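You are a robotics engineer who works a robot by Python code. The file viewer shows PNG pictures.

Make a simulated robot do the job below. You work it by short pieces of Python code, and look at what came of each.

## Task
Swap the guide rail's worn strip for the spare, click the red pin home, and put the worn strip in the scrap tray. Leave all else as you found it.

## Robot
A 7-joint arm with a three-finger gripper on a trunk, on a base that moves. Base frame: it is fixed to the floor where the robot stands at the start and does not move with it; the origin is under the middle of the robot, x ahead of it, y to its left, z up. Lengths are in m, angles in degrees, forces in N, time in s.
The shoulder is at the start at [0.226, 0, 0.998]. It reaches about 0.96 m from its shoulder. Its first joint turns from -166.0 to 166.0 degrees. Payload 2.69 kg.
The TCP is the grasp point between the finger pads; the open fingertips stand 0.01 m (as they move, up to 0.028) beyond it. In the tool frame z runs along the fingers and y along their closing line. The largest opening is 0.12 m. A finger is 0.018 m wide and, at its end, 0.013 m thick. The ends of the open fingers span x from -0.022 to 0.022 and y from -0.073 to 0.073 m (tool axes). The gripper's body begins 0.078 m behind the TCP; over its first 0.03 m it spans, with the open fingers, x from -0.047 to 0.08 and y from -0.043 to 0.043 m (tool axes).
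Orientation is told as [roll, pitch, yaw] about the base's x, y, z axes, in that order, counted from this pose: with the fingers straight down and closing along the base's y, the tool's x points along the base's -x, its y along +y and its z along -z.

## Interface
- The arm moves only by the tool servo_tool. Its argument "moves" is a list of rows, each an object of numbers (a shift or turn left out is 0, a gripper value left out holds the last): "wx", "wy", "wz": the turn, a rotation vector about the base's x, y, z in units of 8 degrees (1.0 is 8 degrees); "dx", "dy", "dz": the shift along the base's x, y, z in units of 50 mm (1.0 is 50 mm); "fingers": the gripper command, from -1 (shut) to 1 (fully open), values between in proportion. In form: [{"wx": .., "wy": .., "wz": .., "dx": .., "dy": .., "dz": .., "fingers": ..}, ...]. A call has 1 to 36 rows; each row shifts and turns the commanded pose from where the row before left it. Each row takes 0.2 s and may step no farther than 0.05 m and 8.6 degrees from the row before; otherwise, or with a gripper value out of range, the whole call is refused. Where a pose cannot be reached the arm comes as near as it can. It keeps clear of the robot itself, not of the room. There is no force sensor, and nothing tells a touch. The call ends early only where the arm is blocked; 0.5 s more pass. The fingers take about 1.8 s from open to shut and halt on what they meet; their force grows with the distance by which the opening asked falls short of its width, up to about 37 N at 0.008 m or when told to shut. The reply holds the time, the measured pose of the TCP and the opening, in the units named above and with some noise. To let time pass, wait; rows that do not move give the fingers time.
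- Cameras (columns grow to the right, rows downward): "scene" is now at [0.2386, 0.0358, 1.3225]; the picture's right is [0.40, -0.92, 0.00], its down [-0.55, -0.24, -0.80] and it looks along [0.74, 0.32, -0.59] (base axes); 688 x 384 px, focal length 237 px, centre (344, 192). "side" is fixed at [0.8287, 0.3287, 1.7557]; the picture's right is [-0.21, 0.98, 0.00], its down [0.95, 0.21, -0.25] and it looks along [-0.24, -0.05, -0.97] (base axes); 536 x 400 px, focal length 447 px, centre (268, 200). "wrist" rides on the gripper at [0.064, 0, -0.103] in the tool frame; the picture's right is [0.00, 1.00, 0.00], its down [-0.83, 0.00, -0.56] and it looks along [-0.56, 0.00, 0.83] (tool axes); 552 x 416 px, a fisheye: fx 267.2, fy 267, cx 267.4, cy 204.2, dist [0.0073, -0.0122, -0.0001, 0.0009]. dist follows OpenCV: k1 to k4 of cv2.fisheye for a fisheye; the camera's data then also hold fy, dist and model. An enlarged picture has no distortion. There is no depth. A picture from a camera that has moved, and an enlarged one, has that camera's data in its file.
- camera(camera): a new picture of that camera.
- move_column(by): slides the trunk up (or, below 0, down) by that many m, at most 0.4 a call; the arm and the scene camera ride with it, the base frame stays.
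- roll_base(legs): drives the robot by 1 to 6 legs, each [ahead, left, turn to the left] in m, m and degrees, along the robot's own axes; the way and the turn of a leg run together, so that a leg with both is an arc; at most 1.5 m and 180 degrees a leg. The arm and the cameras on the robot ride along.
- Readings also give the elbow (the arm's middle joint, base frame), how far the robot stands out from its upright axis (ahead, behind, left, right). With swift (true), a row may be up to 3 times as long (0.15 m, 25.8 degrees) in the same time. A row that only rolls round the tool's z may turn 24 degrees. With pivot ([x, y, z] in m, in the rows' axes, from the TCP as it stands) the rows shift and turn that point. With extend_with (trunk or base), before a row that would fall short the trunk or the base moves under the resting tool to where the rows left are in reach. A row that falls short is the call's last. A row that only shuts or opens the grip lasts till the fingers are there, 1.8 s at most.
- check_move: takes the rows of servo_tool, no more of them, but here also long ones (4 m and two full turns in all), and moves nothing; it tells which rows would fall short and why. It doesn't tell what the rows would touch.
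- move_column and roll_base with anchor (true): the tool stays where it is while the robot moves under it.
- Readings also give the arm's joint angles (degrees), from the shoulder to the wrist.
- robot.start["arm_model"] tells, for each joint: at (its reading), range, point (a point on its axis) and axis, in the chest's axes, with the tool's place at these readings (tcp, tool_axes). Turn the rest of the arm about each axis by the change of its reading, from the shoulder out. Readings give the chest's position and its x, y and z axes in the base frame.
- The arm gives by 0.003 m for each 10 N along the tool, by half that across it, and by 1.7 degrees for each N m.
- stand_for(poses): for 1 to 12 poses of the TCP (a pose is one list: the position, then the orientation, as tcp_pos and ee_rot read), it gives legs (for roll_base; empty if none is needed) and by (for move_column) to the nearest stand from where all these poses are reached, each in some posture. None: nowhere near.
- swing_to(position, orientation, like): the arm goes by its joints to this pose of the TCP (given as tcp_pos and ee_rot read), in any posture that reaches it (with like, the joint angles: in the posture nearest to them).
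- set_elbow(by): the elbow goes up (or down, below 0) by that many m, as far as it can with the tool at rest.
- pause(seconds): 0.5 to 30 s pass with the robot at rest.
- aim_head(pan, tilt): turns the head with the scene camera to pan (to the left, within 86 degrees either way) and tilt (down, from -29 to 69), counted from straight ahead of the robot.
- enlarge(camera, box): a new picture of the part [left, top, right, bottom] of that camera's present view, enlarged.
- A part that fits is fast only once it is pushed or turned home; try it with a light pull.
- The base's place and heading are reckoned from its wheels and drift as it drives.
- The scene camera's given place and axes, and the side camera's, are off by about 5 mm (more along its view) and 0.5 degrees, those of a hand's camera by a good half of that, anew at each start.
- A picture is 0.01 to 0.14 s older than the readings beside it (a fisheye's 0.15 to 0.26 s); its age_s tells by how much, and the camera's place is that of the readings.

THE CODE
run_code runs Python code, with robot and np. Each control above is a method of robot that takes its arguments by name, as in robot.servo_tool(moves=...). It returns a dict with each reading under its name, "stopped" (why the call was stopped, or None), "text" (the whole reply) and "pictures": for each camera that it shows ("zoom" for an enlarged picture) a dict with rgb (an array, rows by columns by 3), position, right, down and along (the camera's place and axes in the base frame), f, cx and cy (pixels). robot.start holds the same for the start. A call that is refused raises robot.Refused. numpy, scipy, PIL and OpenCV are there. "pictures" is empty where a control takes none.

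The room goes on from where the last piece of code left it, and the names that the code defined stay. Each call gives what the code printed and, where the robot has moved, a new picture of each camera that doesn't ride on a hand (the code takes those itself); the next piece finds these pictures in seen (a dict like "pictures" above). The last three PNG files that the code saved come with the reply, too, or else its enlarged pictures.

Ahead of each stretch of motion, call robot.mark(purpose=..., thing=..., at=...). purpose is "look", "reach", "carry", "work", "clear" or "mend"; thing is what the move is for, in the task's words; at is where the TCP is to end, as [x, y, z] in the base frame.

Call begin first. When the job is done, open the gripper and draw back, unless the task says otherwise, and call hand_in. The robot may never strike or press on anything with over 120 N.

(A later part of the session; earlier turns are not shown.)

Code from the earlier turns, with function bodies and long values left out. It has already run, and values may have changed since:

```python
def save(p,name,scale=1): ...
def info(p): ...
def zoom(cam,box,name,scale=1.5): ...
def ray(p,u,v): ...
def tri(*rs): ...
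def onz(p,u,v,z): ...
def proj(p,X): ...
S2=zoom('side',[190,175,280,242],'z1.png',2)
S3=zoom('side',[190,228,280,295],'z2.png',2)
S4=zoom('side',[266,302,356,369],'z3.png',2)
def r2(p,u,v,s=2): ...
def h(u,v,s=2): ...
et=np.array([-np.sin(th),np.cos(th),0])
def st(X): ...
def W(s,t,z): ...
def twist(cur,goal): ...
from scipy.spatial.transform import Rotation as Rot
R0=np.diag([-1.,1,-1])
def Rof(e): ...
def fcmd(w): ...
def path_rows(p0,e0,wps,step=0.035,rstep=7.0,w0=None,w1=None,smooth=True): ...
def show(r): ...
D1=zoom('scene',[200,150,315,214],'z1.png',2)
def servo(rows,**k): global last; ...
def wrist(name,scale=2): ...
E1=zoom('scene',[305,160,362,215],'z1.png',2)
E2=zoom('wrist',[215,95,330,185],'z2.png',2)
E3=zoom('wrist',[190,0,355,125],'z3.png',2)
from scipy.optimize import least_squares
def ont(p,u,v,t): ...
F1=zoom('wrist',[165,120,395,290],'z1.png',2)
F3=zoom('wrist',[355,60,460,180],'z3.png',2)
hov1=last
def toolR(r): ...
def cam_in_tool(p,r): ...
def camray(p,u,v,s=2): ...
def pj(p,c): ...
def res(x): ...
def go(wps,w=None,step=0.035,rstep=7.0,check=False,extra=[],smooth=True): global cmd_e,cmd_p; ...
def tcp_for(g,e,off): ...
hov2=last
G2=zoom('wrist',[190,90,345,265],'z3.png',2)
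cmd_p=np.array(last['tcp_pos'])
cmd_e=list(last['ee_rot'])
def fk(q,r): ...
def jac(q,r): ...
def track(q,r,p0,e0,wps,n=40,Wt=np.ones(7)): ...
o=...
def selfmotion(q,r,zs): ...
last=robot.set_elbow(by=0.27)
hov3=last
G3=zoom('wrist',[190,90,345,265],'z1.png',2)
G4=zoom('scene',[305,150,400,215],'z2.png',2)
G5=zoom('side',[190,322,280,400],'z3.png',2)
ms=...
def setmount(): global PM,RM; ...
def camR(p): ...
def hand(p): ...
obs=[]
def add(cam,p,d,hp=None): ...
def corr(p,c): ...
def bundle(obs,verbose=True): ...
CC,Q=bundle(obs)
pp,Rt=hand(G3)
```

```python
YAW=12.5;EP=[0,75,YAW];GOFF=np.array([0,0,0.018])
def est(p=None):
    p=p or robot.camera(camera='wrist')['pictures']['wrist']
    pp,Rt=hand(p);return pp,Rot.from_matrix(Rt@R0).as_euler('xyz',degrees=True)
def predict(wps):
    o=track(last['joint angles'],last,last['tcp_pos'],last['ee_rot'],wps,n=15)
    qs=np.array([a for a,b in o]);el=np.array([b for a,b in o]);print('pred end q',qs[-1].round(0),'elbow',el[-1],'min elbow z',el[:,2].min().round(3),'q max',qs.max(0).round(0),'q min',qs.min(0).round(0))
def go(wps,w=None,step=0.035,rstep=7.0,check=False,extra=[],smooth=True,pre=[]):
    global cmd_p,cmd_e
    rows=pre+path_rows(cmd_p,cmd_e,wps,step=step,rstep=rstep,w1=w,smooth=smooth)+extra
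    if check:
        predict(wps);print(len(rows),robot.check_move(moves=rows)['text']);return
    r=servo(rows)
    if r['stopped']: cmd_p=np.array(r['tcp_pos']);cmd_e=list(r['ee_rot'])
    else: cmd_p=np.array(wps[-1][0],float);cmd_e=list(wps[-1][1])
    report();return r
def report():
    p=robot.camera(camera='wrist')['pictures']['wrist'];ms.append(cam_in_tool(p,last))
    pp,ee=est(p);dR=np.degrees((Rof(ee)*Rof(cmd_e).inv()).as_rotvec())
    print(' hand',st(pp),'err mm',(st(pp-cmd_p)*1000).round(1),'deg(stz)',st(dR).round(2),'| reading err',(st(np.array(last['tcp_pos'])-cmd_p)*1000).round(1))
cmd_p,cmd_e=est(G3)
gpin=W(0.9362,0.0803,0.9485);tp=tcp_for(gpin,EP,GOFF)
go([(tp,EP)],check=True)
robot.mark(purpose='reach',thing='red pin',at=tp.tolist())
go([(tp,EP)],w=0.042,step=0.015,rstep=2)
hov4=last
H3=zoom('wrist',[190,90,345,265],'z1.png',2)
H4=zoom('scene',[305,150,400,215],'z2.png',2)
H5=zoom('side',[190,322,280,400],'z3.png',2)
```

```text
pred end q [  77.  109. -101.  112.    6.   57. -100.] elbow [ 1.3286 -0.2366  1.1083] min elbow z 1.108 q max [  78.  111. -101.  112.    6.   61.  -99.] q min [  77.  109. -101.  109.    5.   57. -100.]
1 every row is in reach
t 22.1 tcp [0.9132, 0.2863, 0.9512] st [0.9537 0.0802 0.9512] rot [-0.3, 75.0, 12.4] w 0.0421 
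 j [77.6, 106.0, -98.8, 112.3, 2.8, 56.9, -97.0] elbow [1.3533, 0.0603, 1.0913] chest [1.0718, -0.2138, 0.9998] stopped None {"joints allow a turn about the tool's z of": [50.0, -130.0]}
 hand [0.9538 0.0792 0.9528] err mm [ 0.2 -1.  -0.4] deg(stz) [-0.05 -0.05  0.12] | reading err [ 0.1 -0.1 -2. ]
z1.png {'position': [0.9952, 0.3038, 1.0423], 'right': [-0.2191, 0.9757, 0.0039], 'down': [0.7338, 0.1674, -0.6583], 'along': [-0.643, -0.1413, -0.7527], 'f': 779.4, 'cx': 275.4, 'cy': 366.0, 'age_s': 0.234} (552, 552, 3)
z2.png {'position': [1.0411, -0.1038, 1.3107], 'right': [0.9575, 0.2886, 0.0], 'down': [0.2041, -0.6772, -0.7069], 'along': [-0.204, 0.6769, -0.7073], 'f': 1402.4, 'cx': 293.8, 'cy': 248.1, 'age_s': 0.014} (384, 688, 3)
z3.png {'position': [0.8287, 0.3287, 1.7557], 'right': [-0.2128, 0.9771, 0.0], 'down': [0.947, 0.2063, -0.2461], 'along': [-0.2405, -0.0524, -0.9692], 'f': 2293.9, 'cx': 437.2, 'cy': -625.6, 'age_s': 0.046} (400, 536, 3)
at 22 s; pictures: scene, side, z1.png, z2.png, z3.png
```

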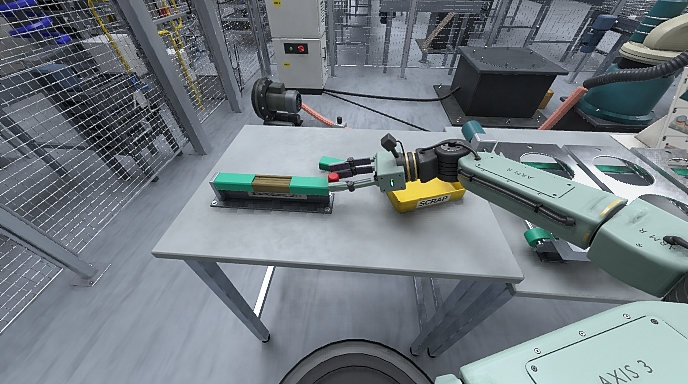

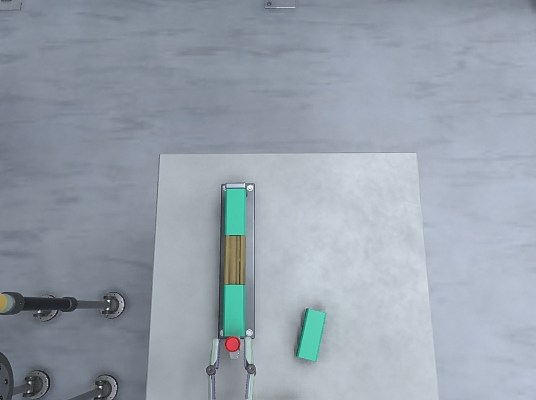

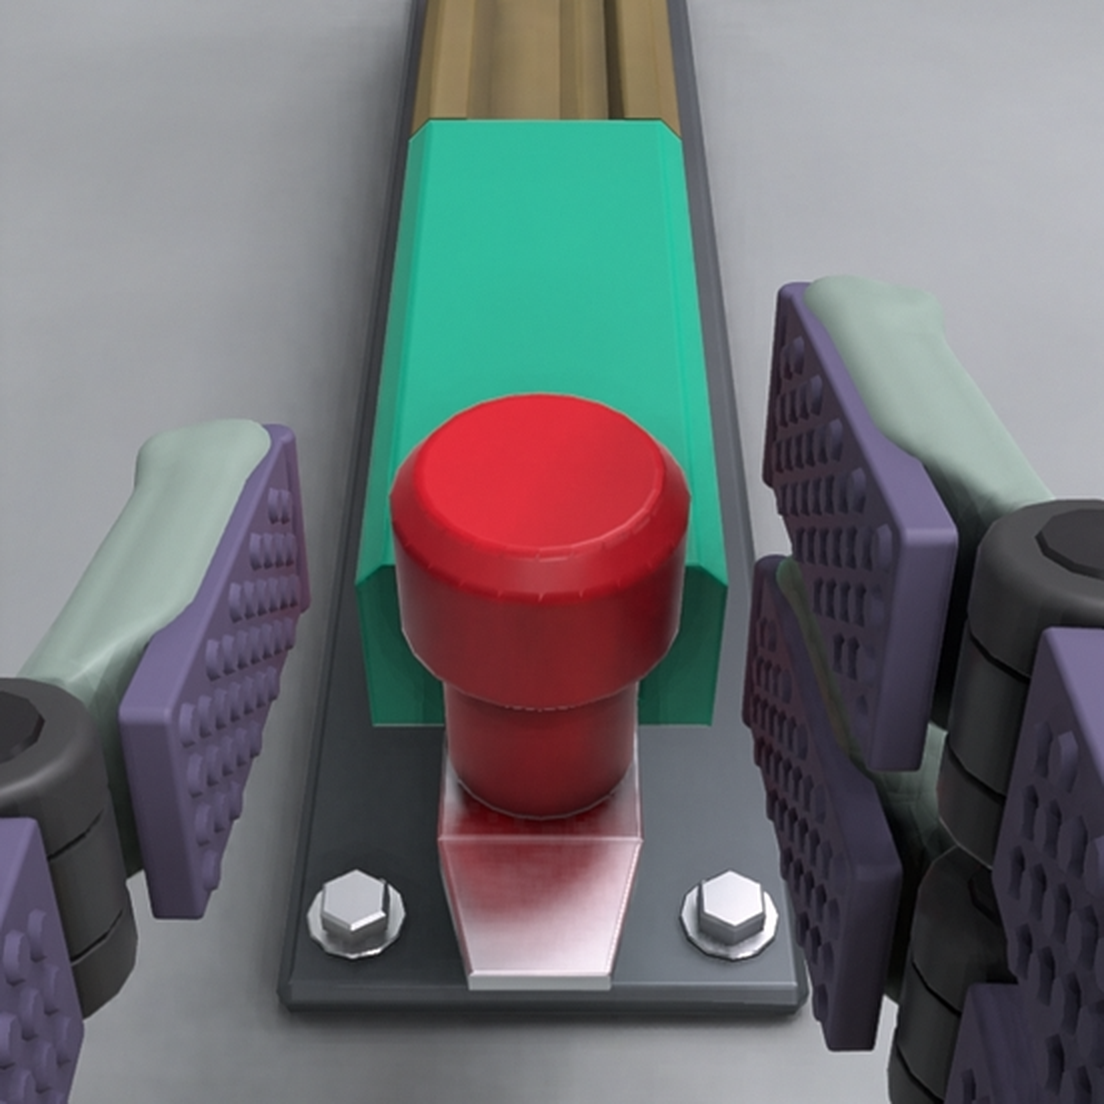

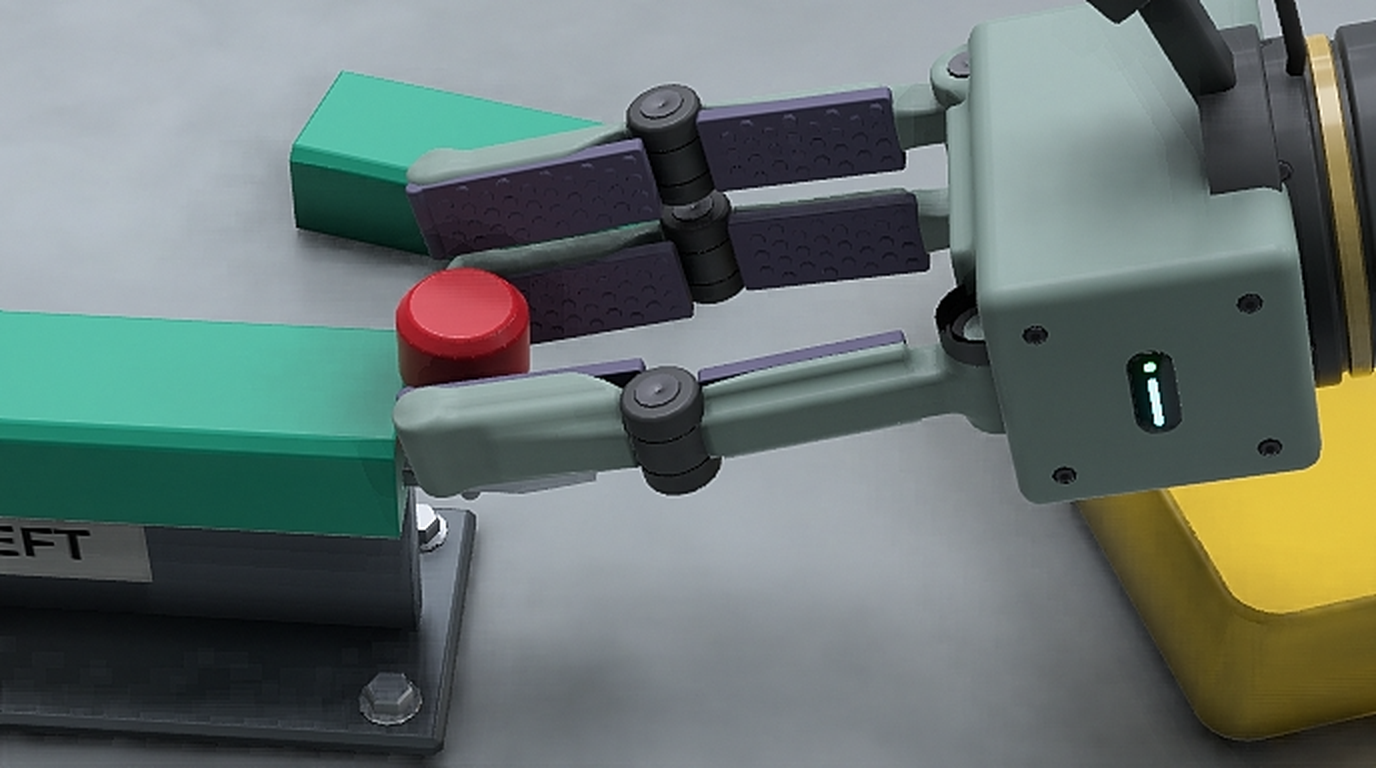

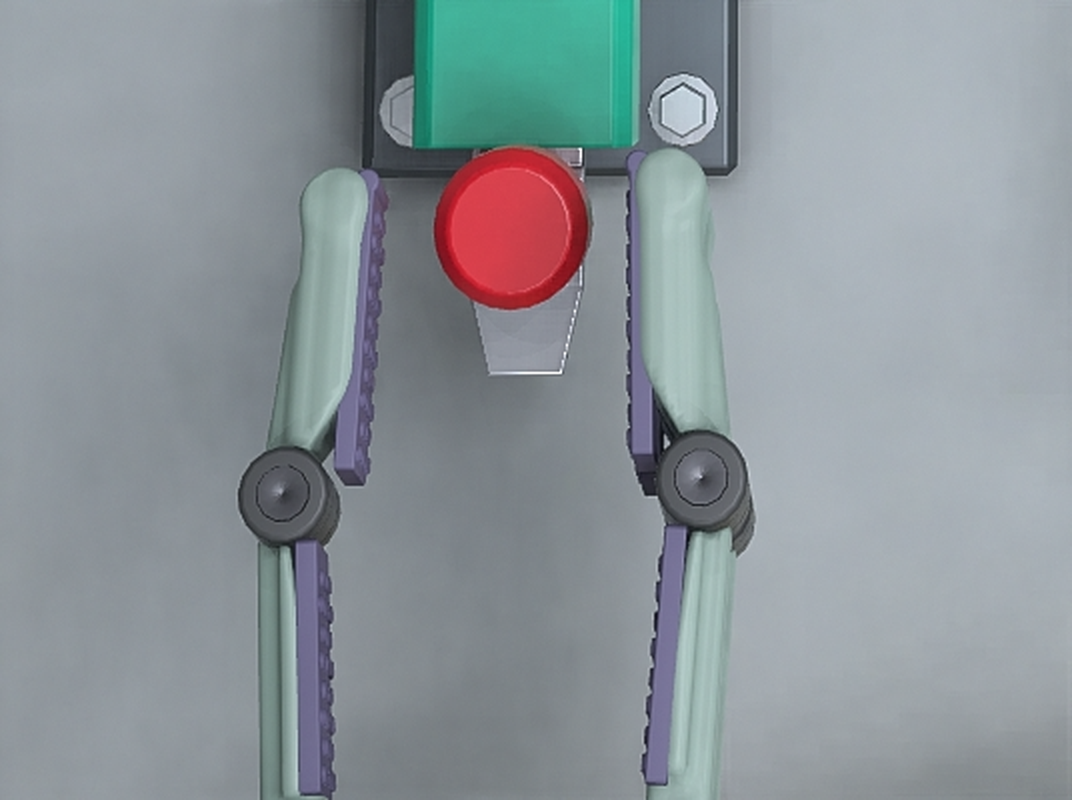

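```python
def cray(cam,p,u,v,s=2):
    pc,Rc=corr(p,CC[cam]);return pc,Rc@camray(p,u,v,s)
def cproj(cam,p,X):
    pc,Rc=corr(p,CC[cam]);return pj(p,Rc.T@(np.array(X)-pc))
def conz(cam,p,u,v,z):
    o,d=cray(cam,p,u,v);return o+d*(z-o[2])/d[2]
def intool(p,X):
    pp,Rt=hand(p);return Rt.T@(X-pp)
add('w',H3,{'pin':(540,469),'nose-':(468,976),'nose+':(612,975),'tap-':(439,838),'tap+':(642,839),'fb-':(372,724),'fb+':(712,724),'fc-':(356,583),'fc+':(728,585),'bolt-':(355,894),'bolt+':(731,894),'nt-':(431,121),'nt+':(660,121)})
add('c',H4,{'pin':(463,308)})
CC,Q=bundle(obs)
print('pin top in tool',intool(H3,Q['pin'])*1000,'head centre',intool(H3,Q['pin']-[0,0,0.009])*1000)
for n in ['@At+','@At-','@Ab+','@Ab-','@Bb+','@Bb-']:
    pp,Rt=hand(H3);X=Q[n]-[0,0.004,0];print(n,cproj('w',H3,pp+Rt@X).round(),cproj('c',H4,pp+Rt@X).round())
```

```text
cams [[  2.1   1.4  -1.3  -0.6  -5.5 -10.4]
 [  1.2  -4.    0.2   0.6  -7.7  -0.1]
 [  1.1   5.9  -6.4   2.8  -0.1  -1.2]] rms 0.9228655782663016 max 4.69023512874338
@Ab+ [ 22.   26.7 -21.4]
@Ab- [  4.   27.8 -20.5]
@At+ [22.2 25.4 26. ]
@At- [ 4.3 25.2 26.1]
@Bb+ [ -3.6  27.1 -21.5]
@Bb- [-21.5  27.3 -20.9]
@Bt+ [-4.1 25.3 26.2]
@Bt- [-22.2  25.4  26.1]
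@Tb+ [  9.2 -26.5 -21.7]
@Tb- [ -9.2 -26.9 -21.1]
@Tt+ [  8.8 -25.7  25.3]
@Tt- [ -9.6 -25.6  25. ]
bolt+ [920.1 104.9 873.5]
bolt- [920.8  55.1 873.3]
et+ [653.6  95.7 936.1]
et- [653.6  64.  935.9]
fb+ [923.9  98.8 911.9]
fb- [924.   60.8 911.5]
fc+ [924.2  98.8 933.7]
fc- [924.4  61.1 933.4]
ft+ [923.9  96.7 936. ]
ft- [924.3  65.  935.6]
mt+ [742.8  95.8 935.9]
mt- [743.6  64.4 936.1]
nose+ [962.3  86.7 920.3]
nose- [962.3  73.7 919.9]
nt+ [834.5  95.9 935.9]
nt- [834.8  64.1 936. ]
pin [936.4  79.9 957.9]
sf+ [970.9 228.1 885.6]
sf- [963.3 197.8 885.5]
sn+ [884.4 249.6 885.6]
sn- [877.  219.3 885.4]
tap+ [947.7  89.9 921.8]
tap- [948.6  70.1 922.4]
pin top in tool [ 9.5116  0.6875 15.4301] head centre [ 0.8205  0.6953 17.7676]
@At+ [787. 285.] [404. 194.]
@At- [766. 478.] [430. 263.]
@Ab+ [899. 540.] [638. 151.]
@Ab- [878. 774.] [657. 219.]
@Bb+ [856. 873.] [671. 250.]
@Bb- [ 829. 1052.] [690. 317.]
at 22 s; pictures: none, as the robot has not moved
```

```python
tp=cmd_p+et*0.0006+[0,0,0.0005]
robot.mark(purpose='work',thing='red pin',at=(tp+[0,0,0.035]).tolist())
go([(tp,EP)],w=0.0,extra=[{'fingers':-1.0},{'fingers':-1.0}])
grip1=last;grip1_cmd=cmd_p.copy()
I3=zoom('wrist',[190,90,345,265],'z1.png',2)
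I4=zoom('scene',[305,150,400,215],'z2.png',2)
```

```text
t 23.4 tcp [0.9146, 0.2871, 0.952] st [0.9552 0.0807 0.952 ] rot [-0.2, 75.0, 12.4] w 0.026 
 j [77.4, 105.9, -98.8, 112.1, 2.8, 56.9, -96.9] elbow [1.3524, 0.0602, 1.0953] chest [1.0718, -0.2138, 0.9998] stopped None {"joints allow a turn about the tool's z of": [50.0, -130.0]}
 hand [0.9532 0.0813 0.9532] err mm [-0.4  0.4 -0.5] deg(stz) [-0.04 -0.06  0.1 ] | reading err [ 1.6 -0.2 -1.7]
z1.png {'position': [0.9942, 0.3056, 1.0427], 'right': [-0.2187, 0.9758, 0.0041], 'down': [0.7339, 0.1673, -0.6582], 'along': [-0.643, -0.1409, -0.7528], 'f': 779.4, 'cx': 275.4, 'cy': 366.0, 'age_s': 0.214} (552, 552, 3)
z2.png {'position': [1.0411, -0.1037, 1.3107], 'right': [0.9575, 0.2886, 0.0], 'down': [0.2041, -0.6772, -0.7069], 'along': [-0.204, 0.6768, -0.7073], 'f': 1402.4, 'cx': 293.8, 'cy': 248.1, 'age_s': 0.028} (384, 688, 3)
at 23 s; pictures: scene, side, z1.png, z2.png
```

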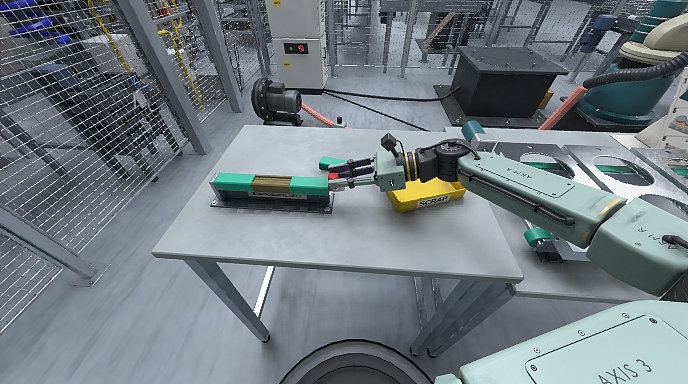

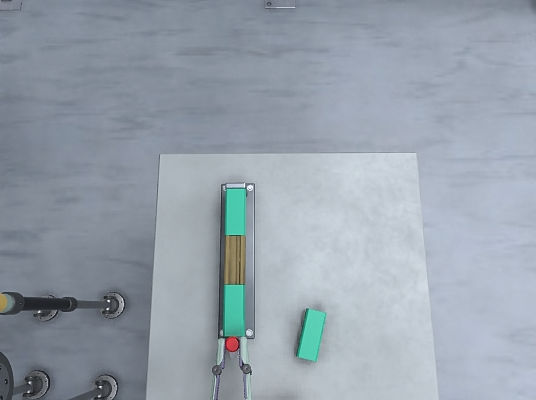

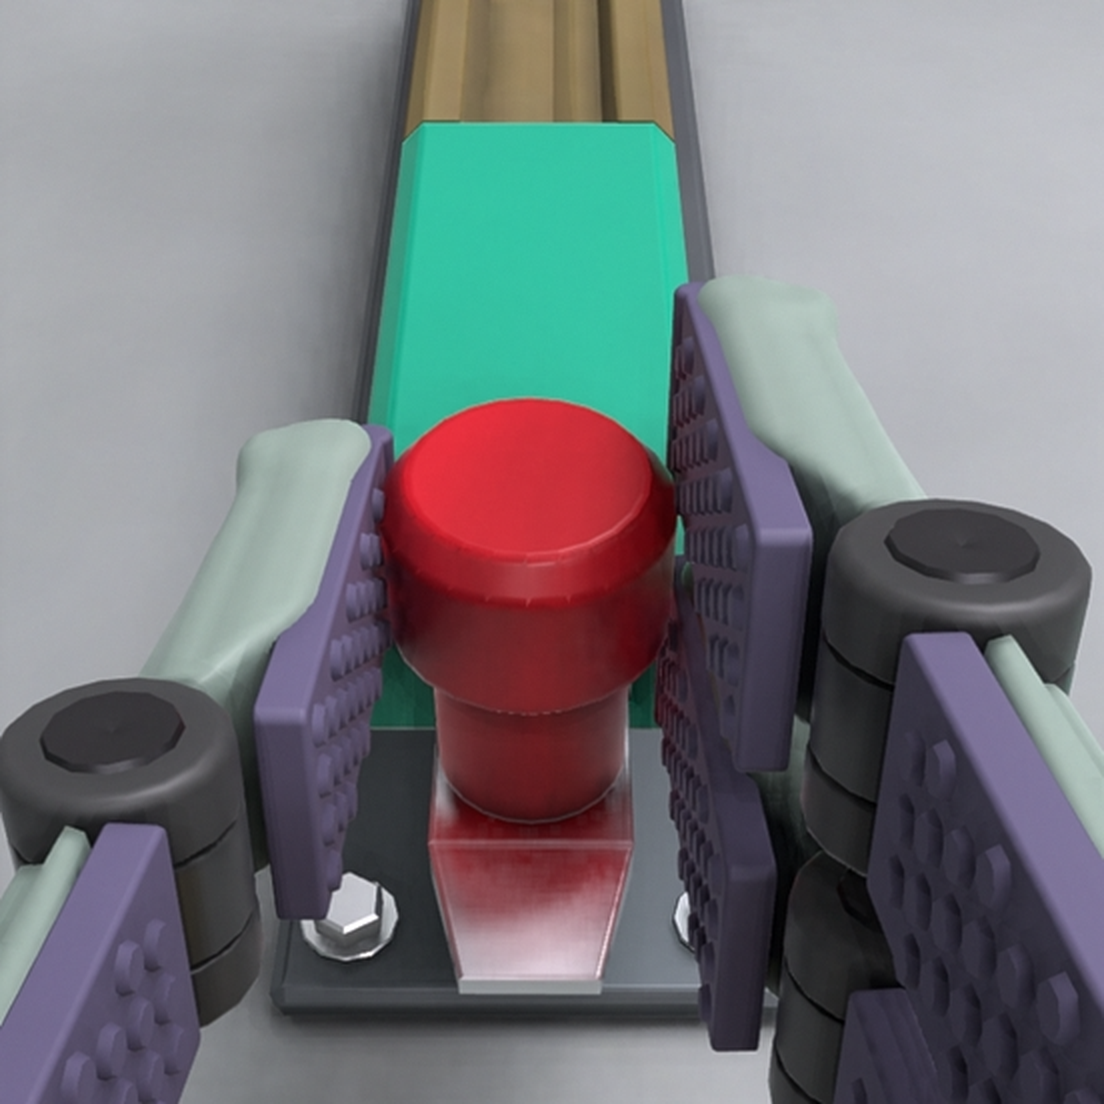

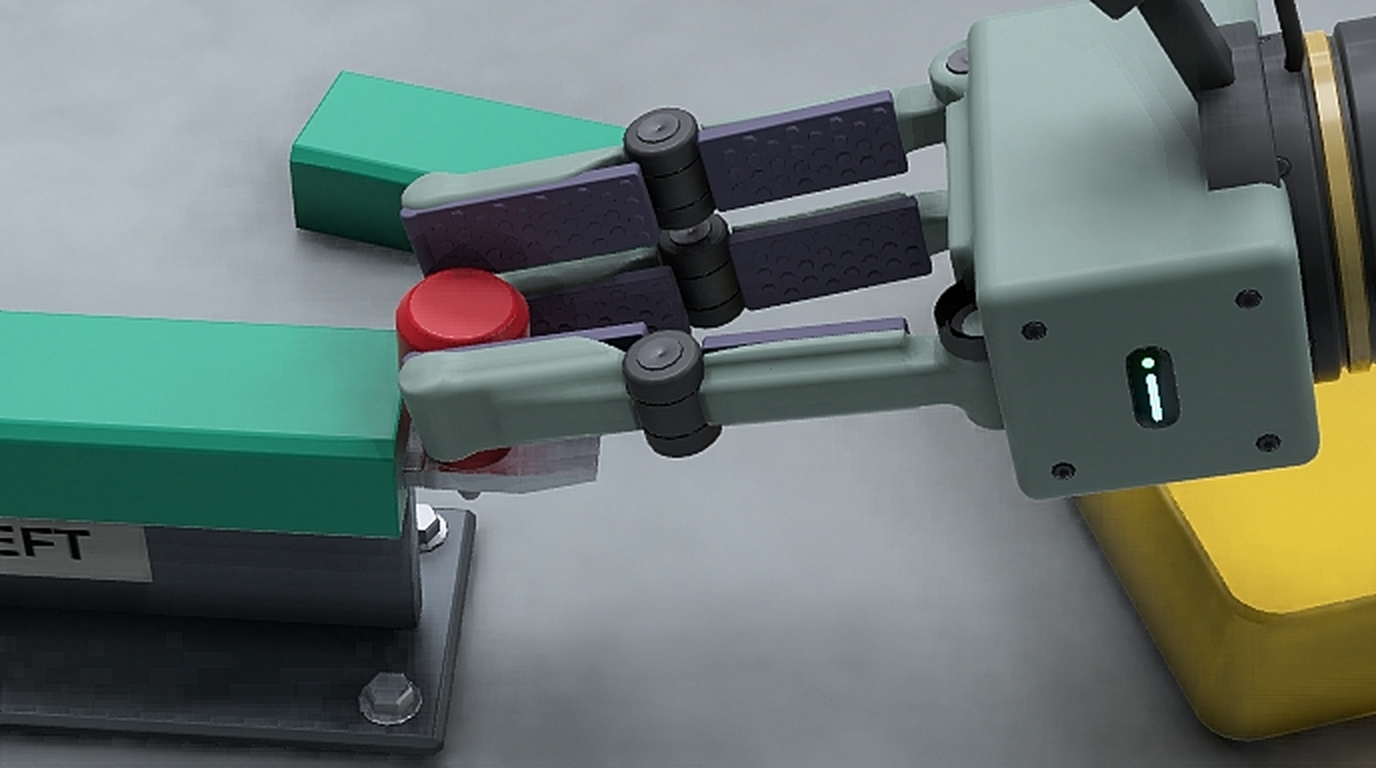

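```python
def rel(ds,**k):
    """list of (ds,dt,dz) in mm, one per row"""
    global cmd_p,cmd_e
    rows=[];tot=np.zeros(3)
    for d in ds:
        v=W(*(np.array(d[:3],float)/1000));tot+=v
        row=dict(dx=float(v[0]/0.05),dy=float(v[1]/0.05),dz=float(v[2]/0.05))
        if len(d)>3: row['fingers']=fcmd(d[3])
        rows.append(row)
    r=servo(rows)
    if r['stopped']: cmd_p=np.array(r['tcp_pos']);cmd_e=list(r['ee_rot'])
    else: cmd_p=cmd_p+tot
    report();return r
rel([(0,0,2),(0,0,2.5),(0,0,2.5),(0,0,3),(0,0,4),(0,0,6),(0,0,7),(0,0,5)])
J3=zoom('wrist',[190,90,345,265],'z1.png',2)
J4=zoom('scene',[305,148,365,210],'z2.png',2)
J5=zoom('side',[190,322,280,400],'z3.png',2)
```

```text
t 25.4 tcp [0.9136, 0.2881, 0.9846] st [0.9544 0.0819 0.9846] rot [-0.1, 74.9, 12.5] w 0.026 
 j [78.1, 108.7, -95.6, 111.7, 5.1, 58.1, -94.7] elbow [1.3504, 0.0557, 1.1115] chest [1.0709, -0.2134, 0.9976] stopped None {"joints allow a turn about the tool's z of": [30.0, -130.0]}
 hand [0.9536 0.082  0.9857] err mm [-0.   1.2  0.1] deg(stz) [ 0.01 -0.08 -0.01] | reading err [ 0.9  1.  -1.1]
z1.png {'position': [0.9944, 0.3062, 1.0753], 'right': [-0.2169, 0.9762, 0.0049], 'down': [0.7344, 0.1665, -0.6579], 'along': [-0.6431, -0.1391, -0.753], 'f': 779.4, 'cx': 275.4, 'cy': 366.0, 'age_s': 0.244} (552, 552, 3)
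z2.png {'position': [1.041, -0.1037, 1.3092], 'right': [0.9575, 0.2886, 0.0001], 'down': [0.2042, -0.6772, -0.7069], 'along': [-0.204, 0.6768, -0.7073], 'f': 1470.2, 'cx': 399.7, 'cy': 272.5, 'age_s': 0.024} (384, 688, 3)
z3.png {'position': [0.8287, 0.3287, 1.7557], 'right': [-0.2128, 0.9771, 0.0], 'down': [0.947, 0.2063, -0.2461], 'along': [-0.2405, -0.0524, -0.9692], 'f': 2293.9, 'cx': 437.2, 'cy': -625.6, 'age_s': 0.023} (400, 536, 3)
at 25 s; pictures: scene, side, z1.png, z2.png, z3.png
```

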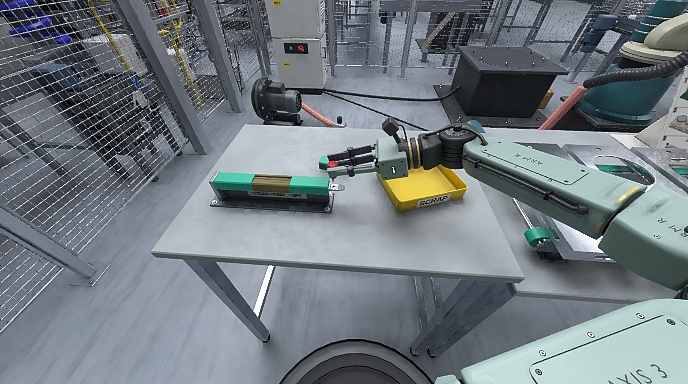

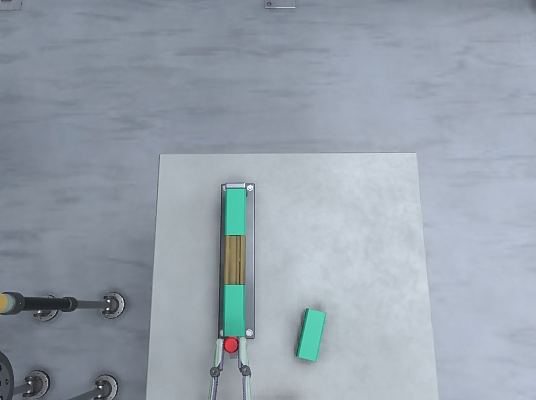

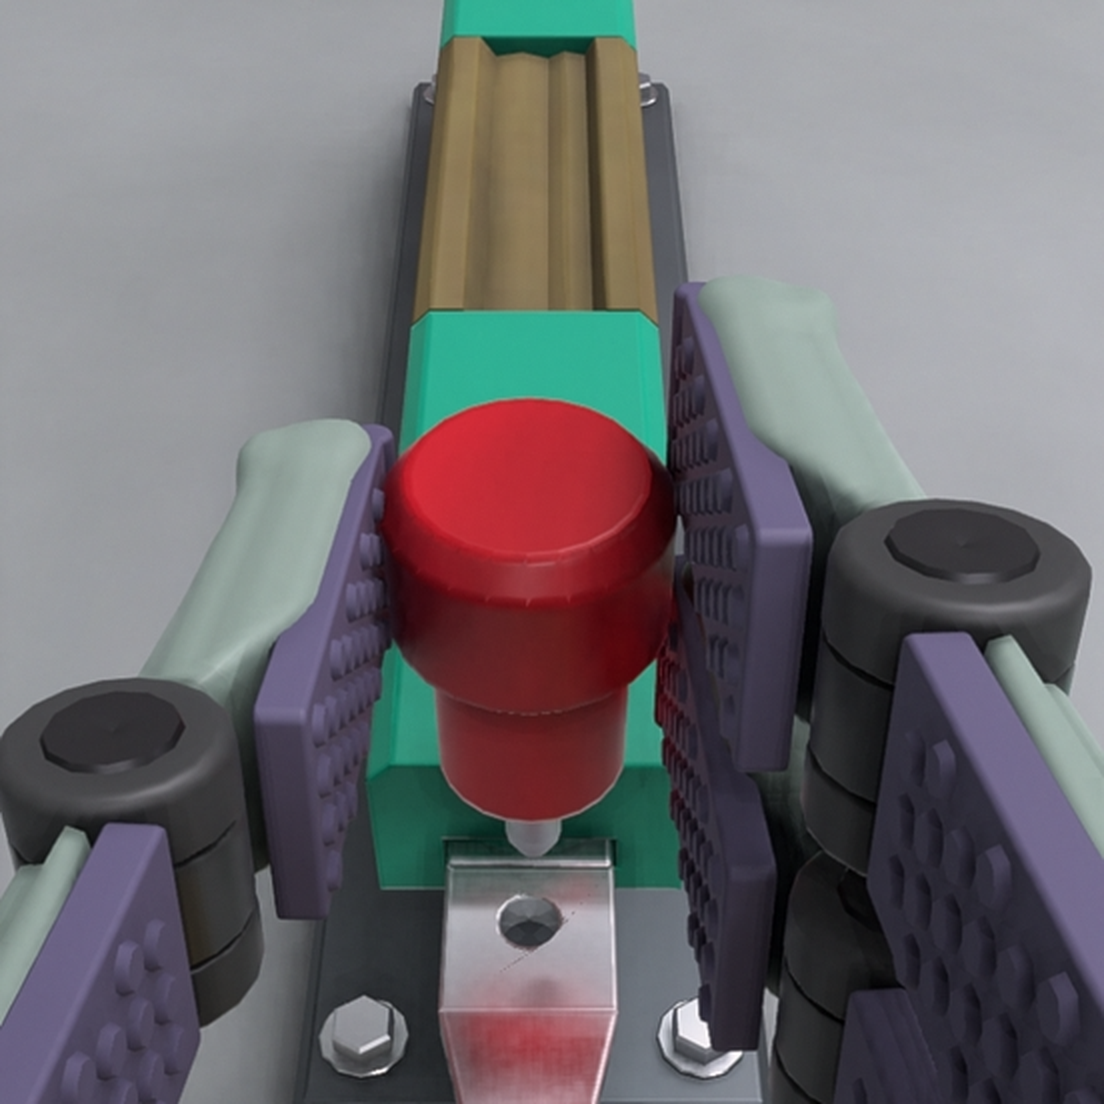

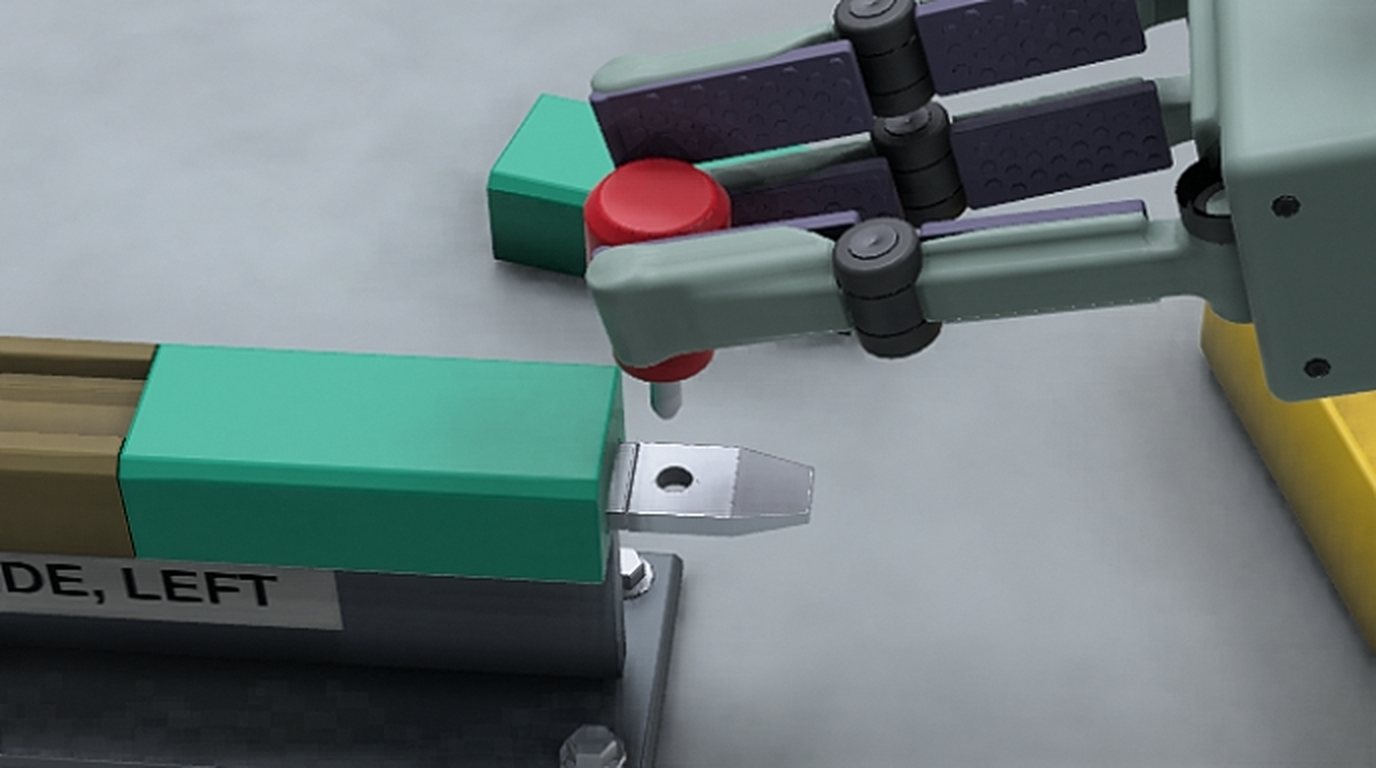

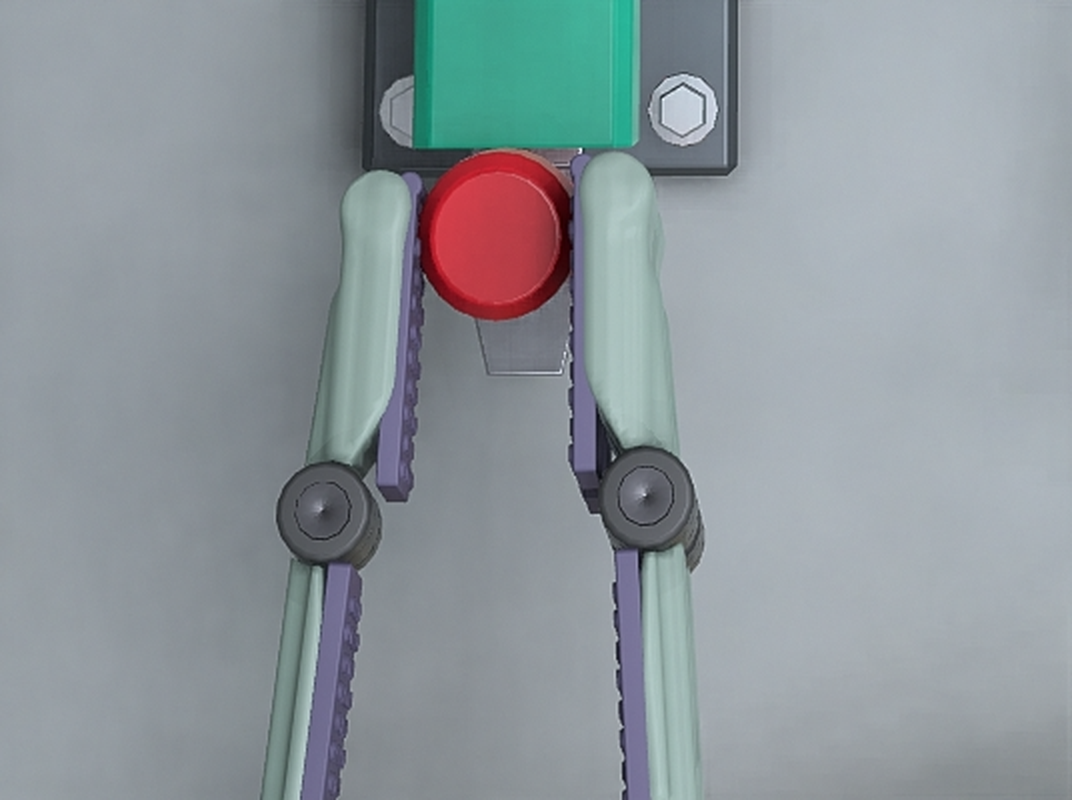

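```python
ref_cmd=cmd_p.copy()   # commanded pose of the reference pictures J3,J4 (pin 32 mm above home)
ZT=0.861
def bez(ctrl,e1,n=12,rot_end=0.85,rot_start=0.0):
    """smooth way from the commanded pose through control points; the turn is spread over the way"""
    C=np.array([cmd_p]+list(ctrl));Ra=Rof(cmd_e);dv=(Rof(e1)*Ra.inv()).as_rotvec();out=[]
    for u in np.linspace(0,1,n+1)[1:]:
        Pp=C.copy()
        while len(Pp)>1: Pp=Pp[:-1]*(1-u)+Pp[1:]*u
        a=np.clip((u-rot_start)/(rot_end-rot_start),0,1)
        out.append((Pp[0],list((Rot.from_rotvec(a*dv)*Ra).as_euler('xyz',degrees=True))))
    out[-1]=(out[-1][0],list(e1));return out
EL=[0,-3,YAW];GOFF=np.array([0.0003,0,0.0178])
glay=W(0.80,0.235,ZT+0.0144);tlay=tcp_for(glay,EL,GOFF);print(st(tlay))
wps=bez([W(0.945,0.11,1.03),W(0.80,0.235,1.02),tlay+[0,0,0.012]],EL)
go(wps,check=True,step=0.035,rstep=6.5)
```

```text
[0.7994 0.235  0.8932]
pred end q [   4.  130. -133.   70.  -38.   76.  -49.] elbow [ 1.0012 -0.0483  1.209 ] min elbow z 1.113 q max [ 78. 140. -94. 111.   5.  80. -49.] q min [   4.  109. -133.   69.  -38.   58.  -94.]
16 every row is in reach
at 25 s; pictures: scene, side
```

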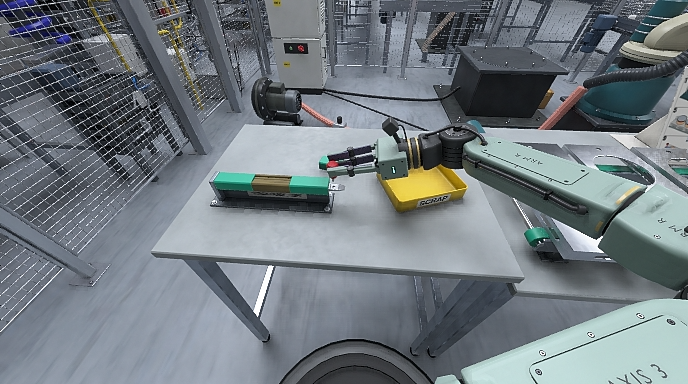

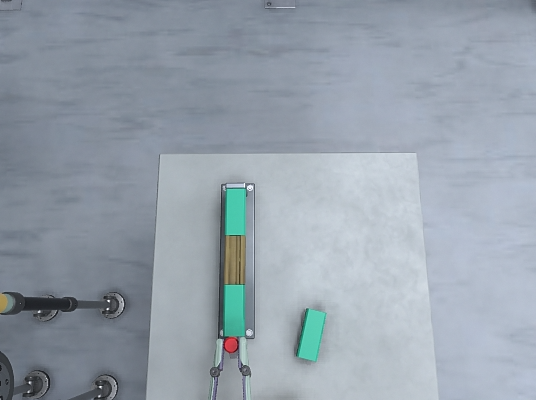

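```python
robot.mark(purpose='carry',thing='red pin',at=tlay.tolist())
go(wps,step=0.035,rstep=6.5)
K3=zoom('wrist',[190,90,345,265],'z1.png',2)
Kw=wrist('z2.png')
c=proj(seen['scene'] if False else last['pictures']['scene'],glay);print(c)
K4=zoom('scene',[int(c[0]-40),int(c[1]-40),int(c[0]+70),int(c[1]+22)],'z3.png',2)
```

```text
t 29.0 tcp [0.729, 0.4034, 0.9017] st [0.7994 0.2347 0.9017] rot [0.1, -3.1, 12.3] w 0.026 
 j [14.7, 109.7, -96.1, 70.3, -71.2, 93.5, -36.0] elbow [1.0328, 0.2246, 1.1199] chest [1.071, -0.2134, 1.0015] stopped None {"joints allow a turn about the tool's z of": [210.0, -130.0]}
 hand [0.7991 0.2352 0.9034] err mm [-0.3  0.2 -1.8] deg(stz) [-0.04  0.1  -0.25] | reading err [ 0.1 -0.3 -3.5]
z1.png {'position': [0.6602, 0.3891, 1.0041], 'right': [-0.2169, 0.9762, -0.0003], 'down': [0.7829, 0.1742, 0.5973], 'along': [0.5831, 0.1293, -0.802], 'f': 779.4, 'cx': 275.4, 'cy': 366.0, 'age_s': 0.22} (552, 552, 3)
Traceback (most recent call last):
  File "code25", line 5, in <module>
    c=proj(seen['scene'] if False else last['pictures']['scene'],glay);print(c)
                                       ~~~~~~~~~~~~~~~~^^^^^^^^^
KeyError: 'scene'
at 29 s; pictures: scene, side, z1.png, z2.png
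```

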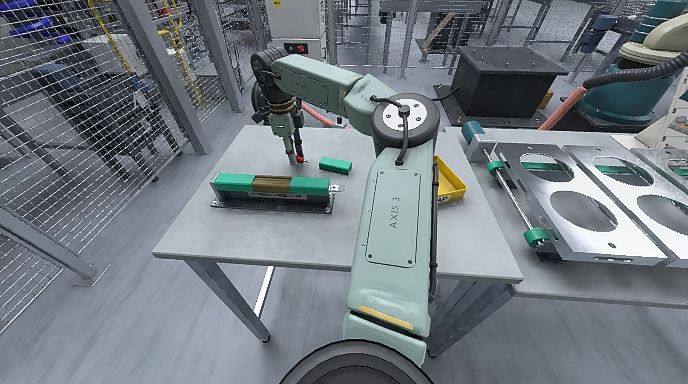

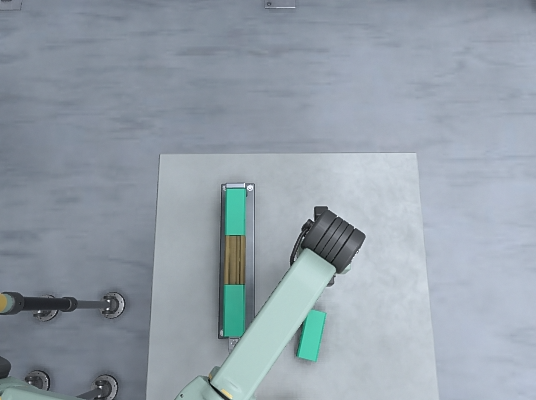

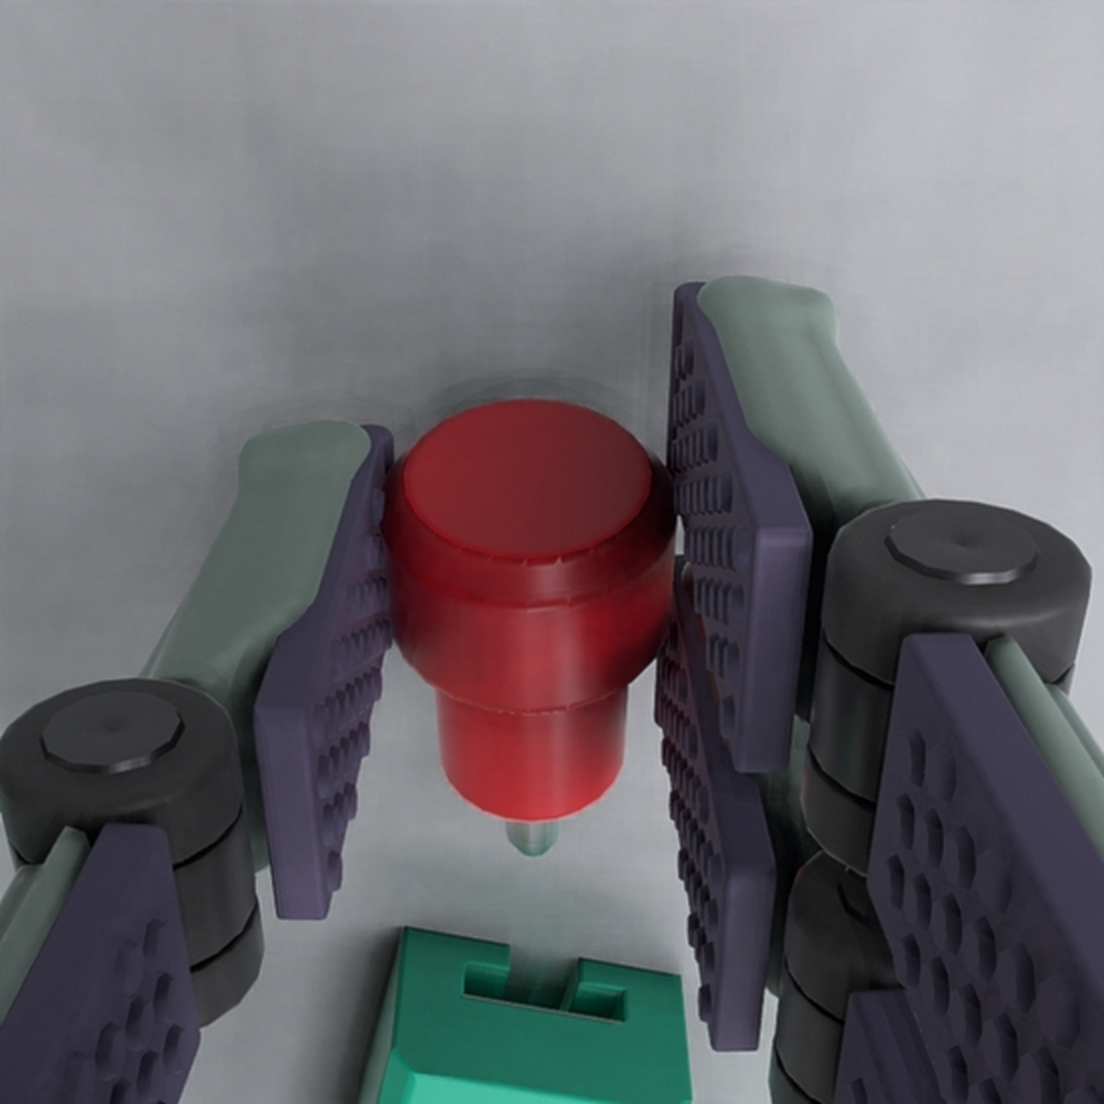

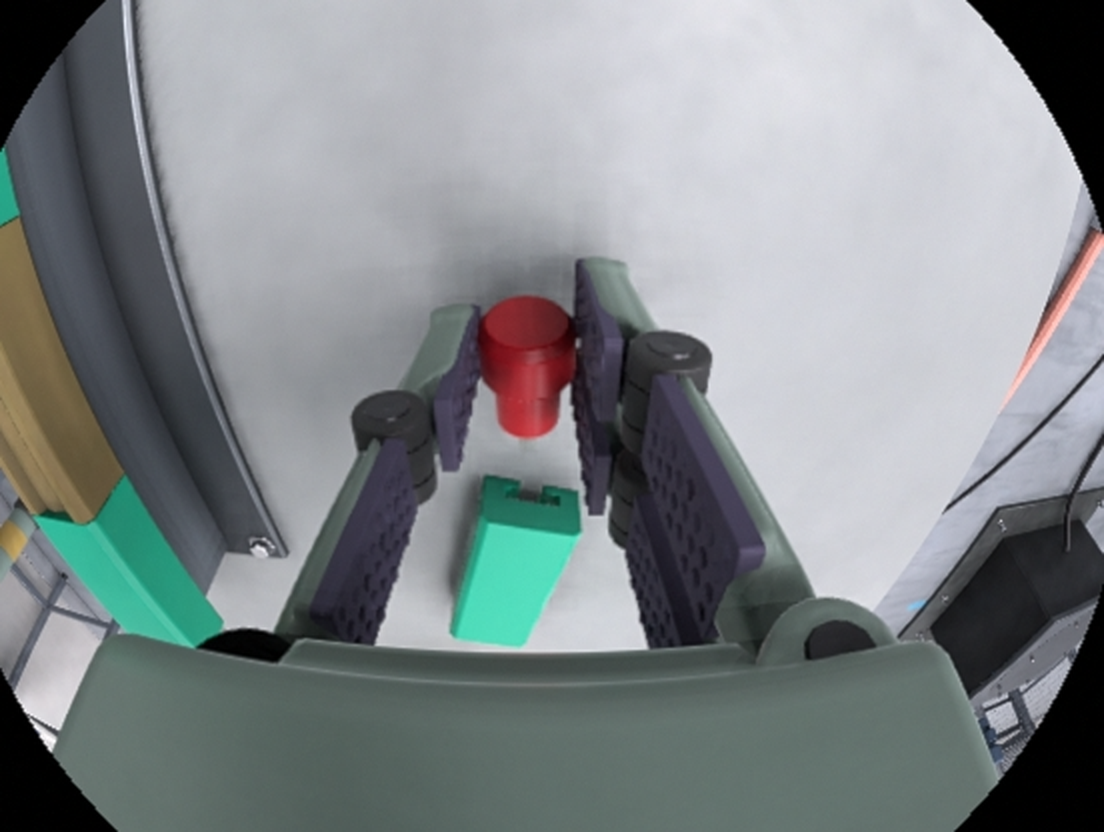

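```python
K5=zoom('wrist',[215,228,305,328],'z1.png',2)
K4=zoom('scene',[270,125,365,185],'z2.png',2)
```

```text
z1.png {'position': [0.6602, 0.3891, 1.0041], 'right': [-0.2169, 0.9762, -0.0003], 'down': [0.7829, 0.1742, 0.5973], 'along': [0.5831, 0.1293, -0.802], 'f': 1321.5, 'cx': 316.7, 'cy': -118.1, 'age_s': 0.22} (552, 552, 3)
z2.png {'position': [1.0408, -0.1037, 1.3119], 'right': [0.9574, 0.2886, 0.0002], 'down': [0.2043, -0.6773, -0.7068], 'along': [-0.2039, 0.6767, -0.7074], 'f': 1519.2, 'cx': 513.6, 'cy': 428.8, 'age_s': 0.033} (384, 688, 3)
at 29 s; pictures: z1.png, z2.png
```

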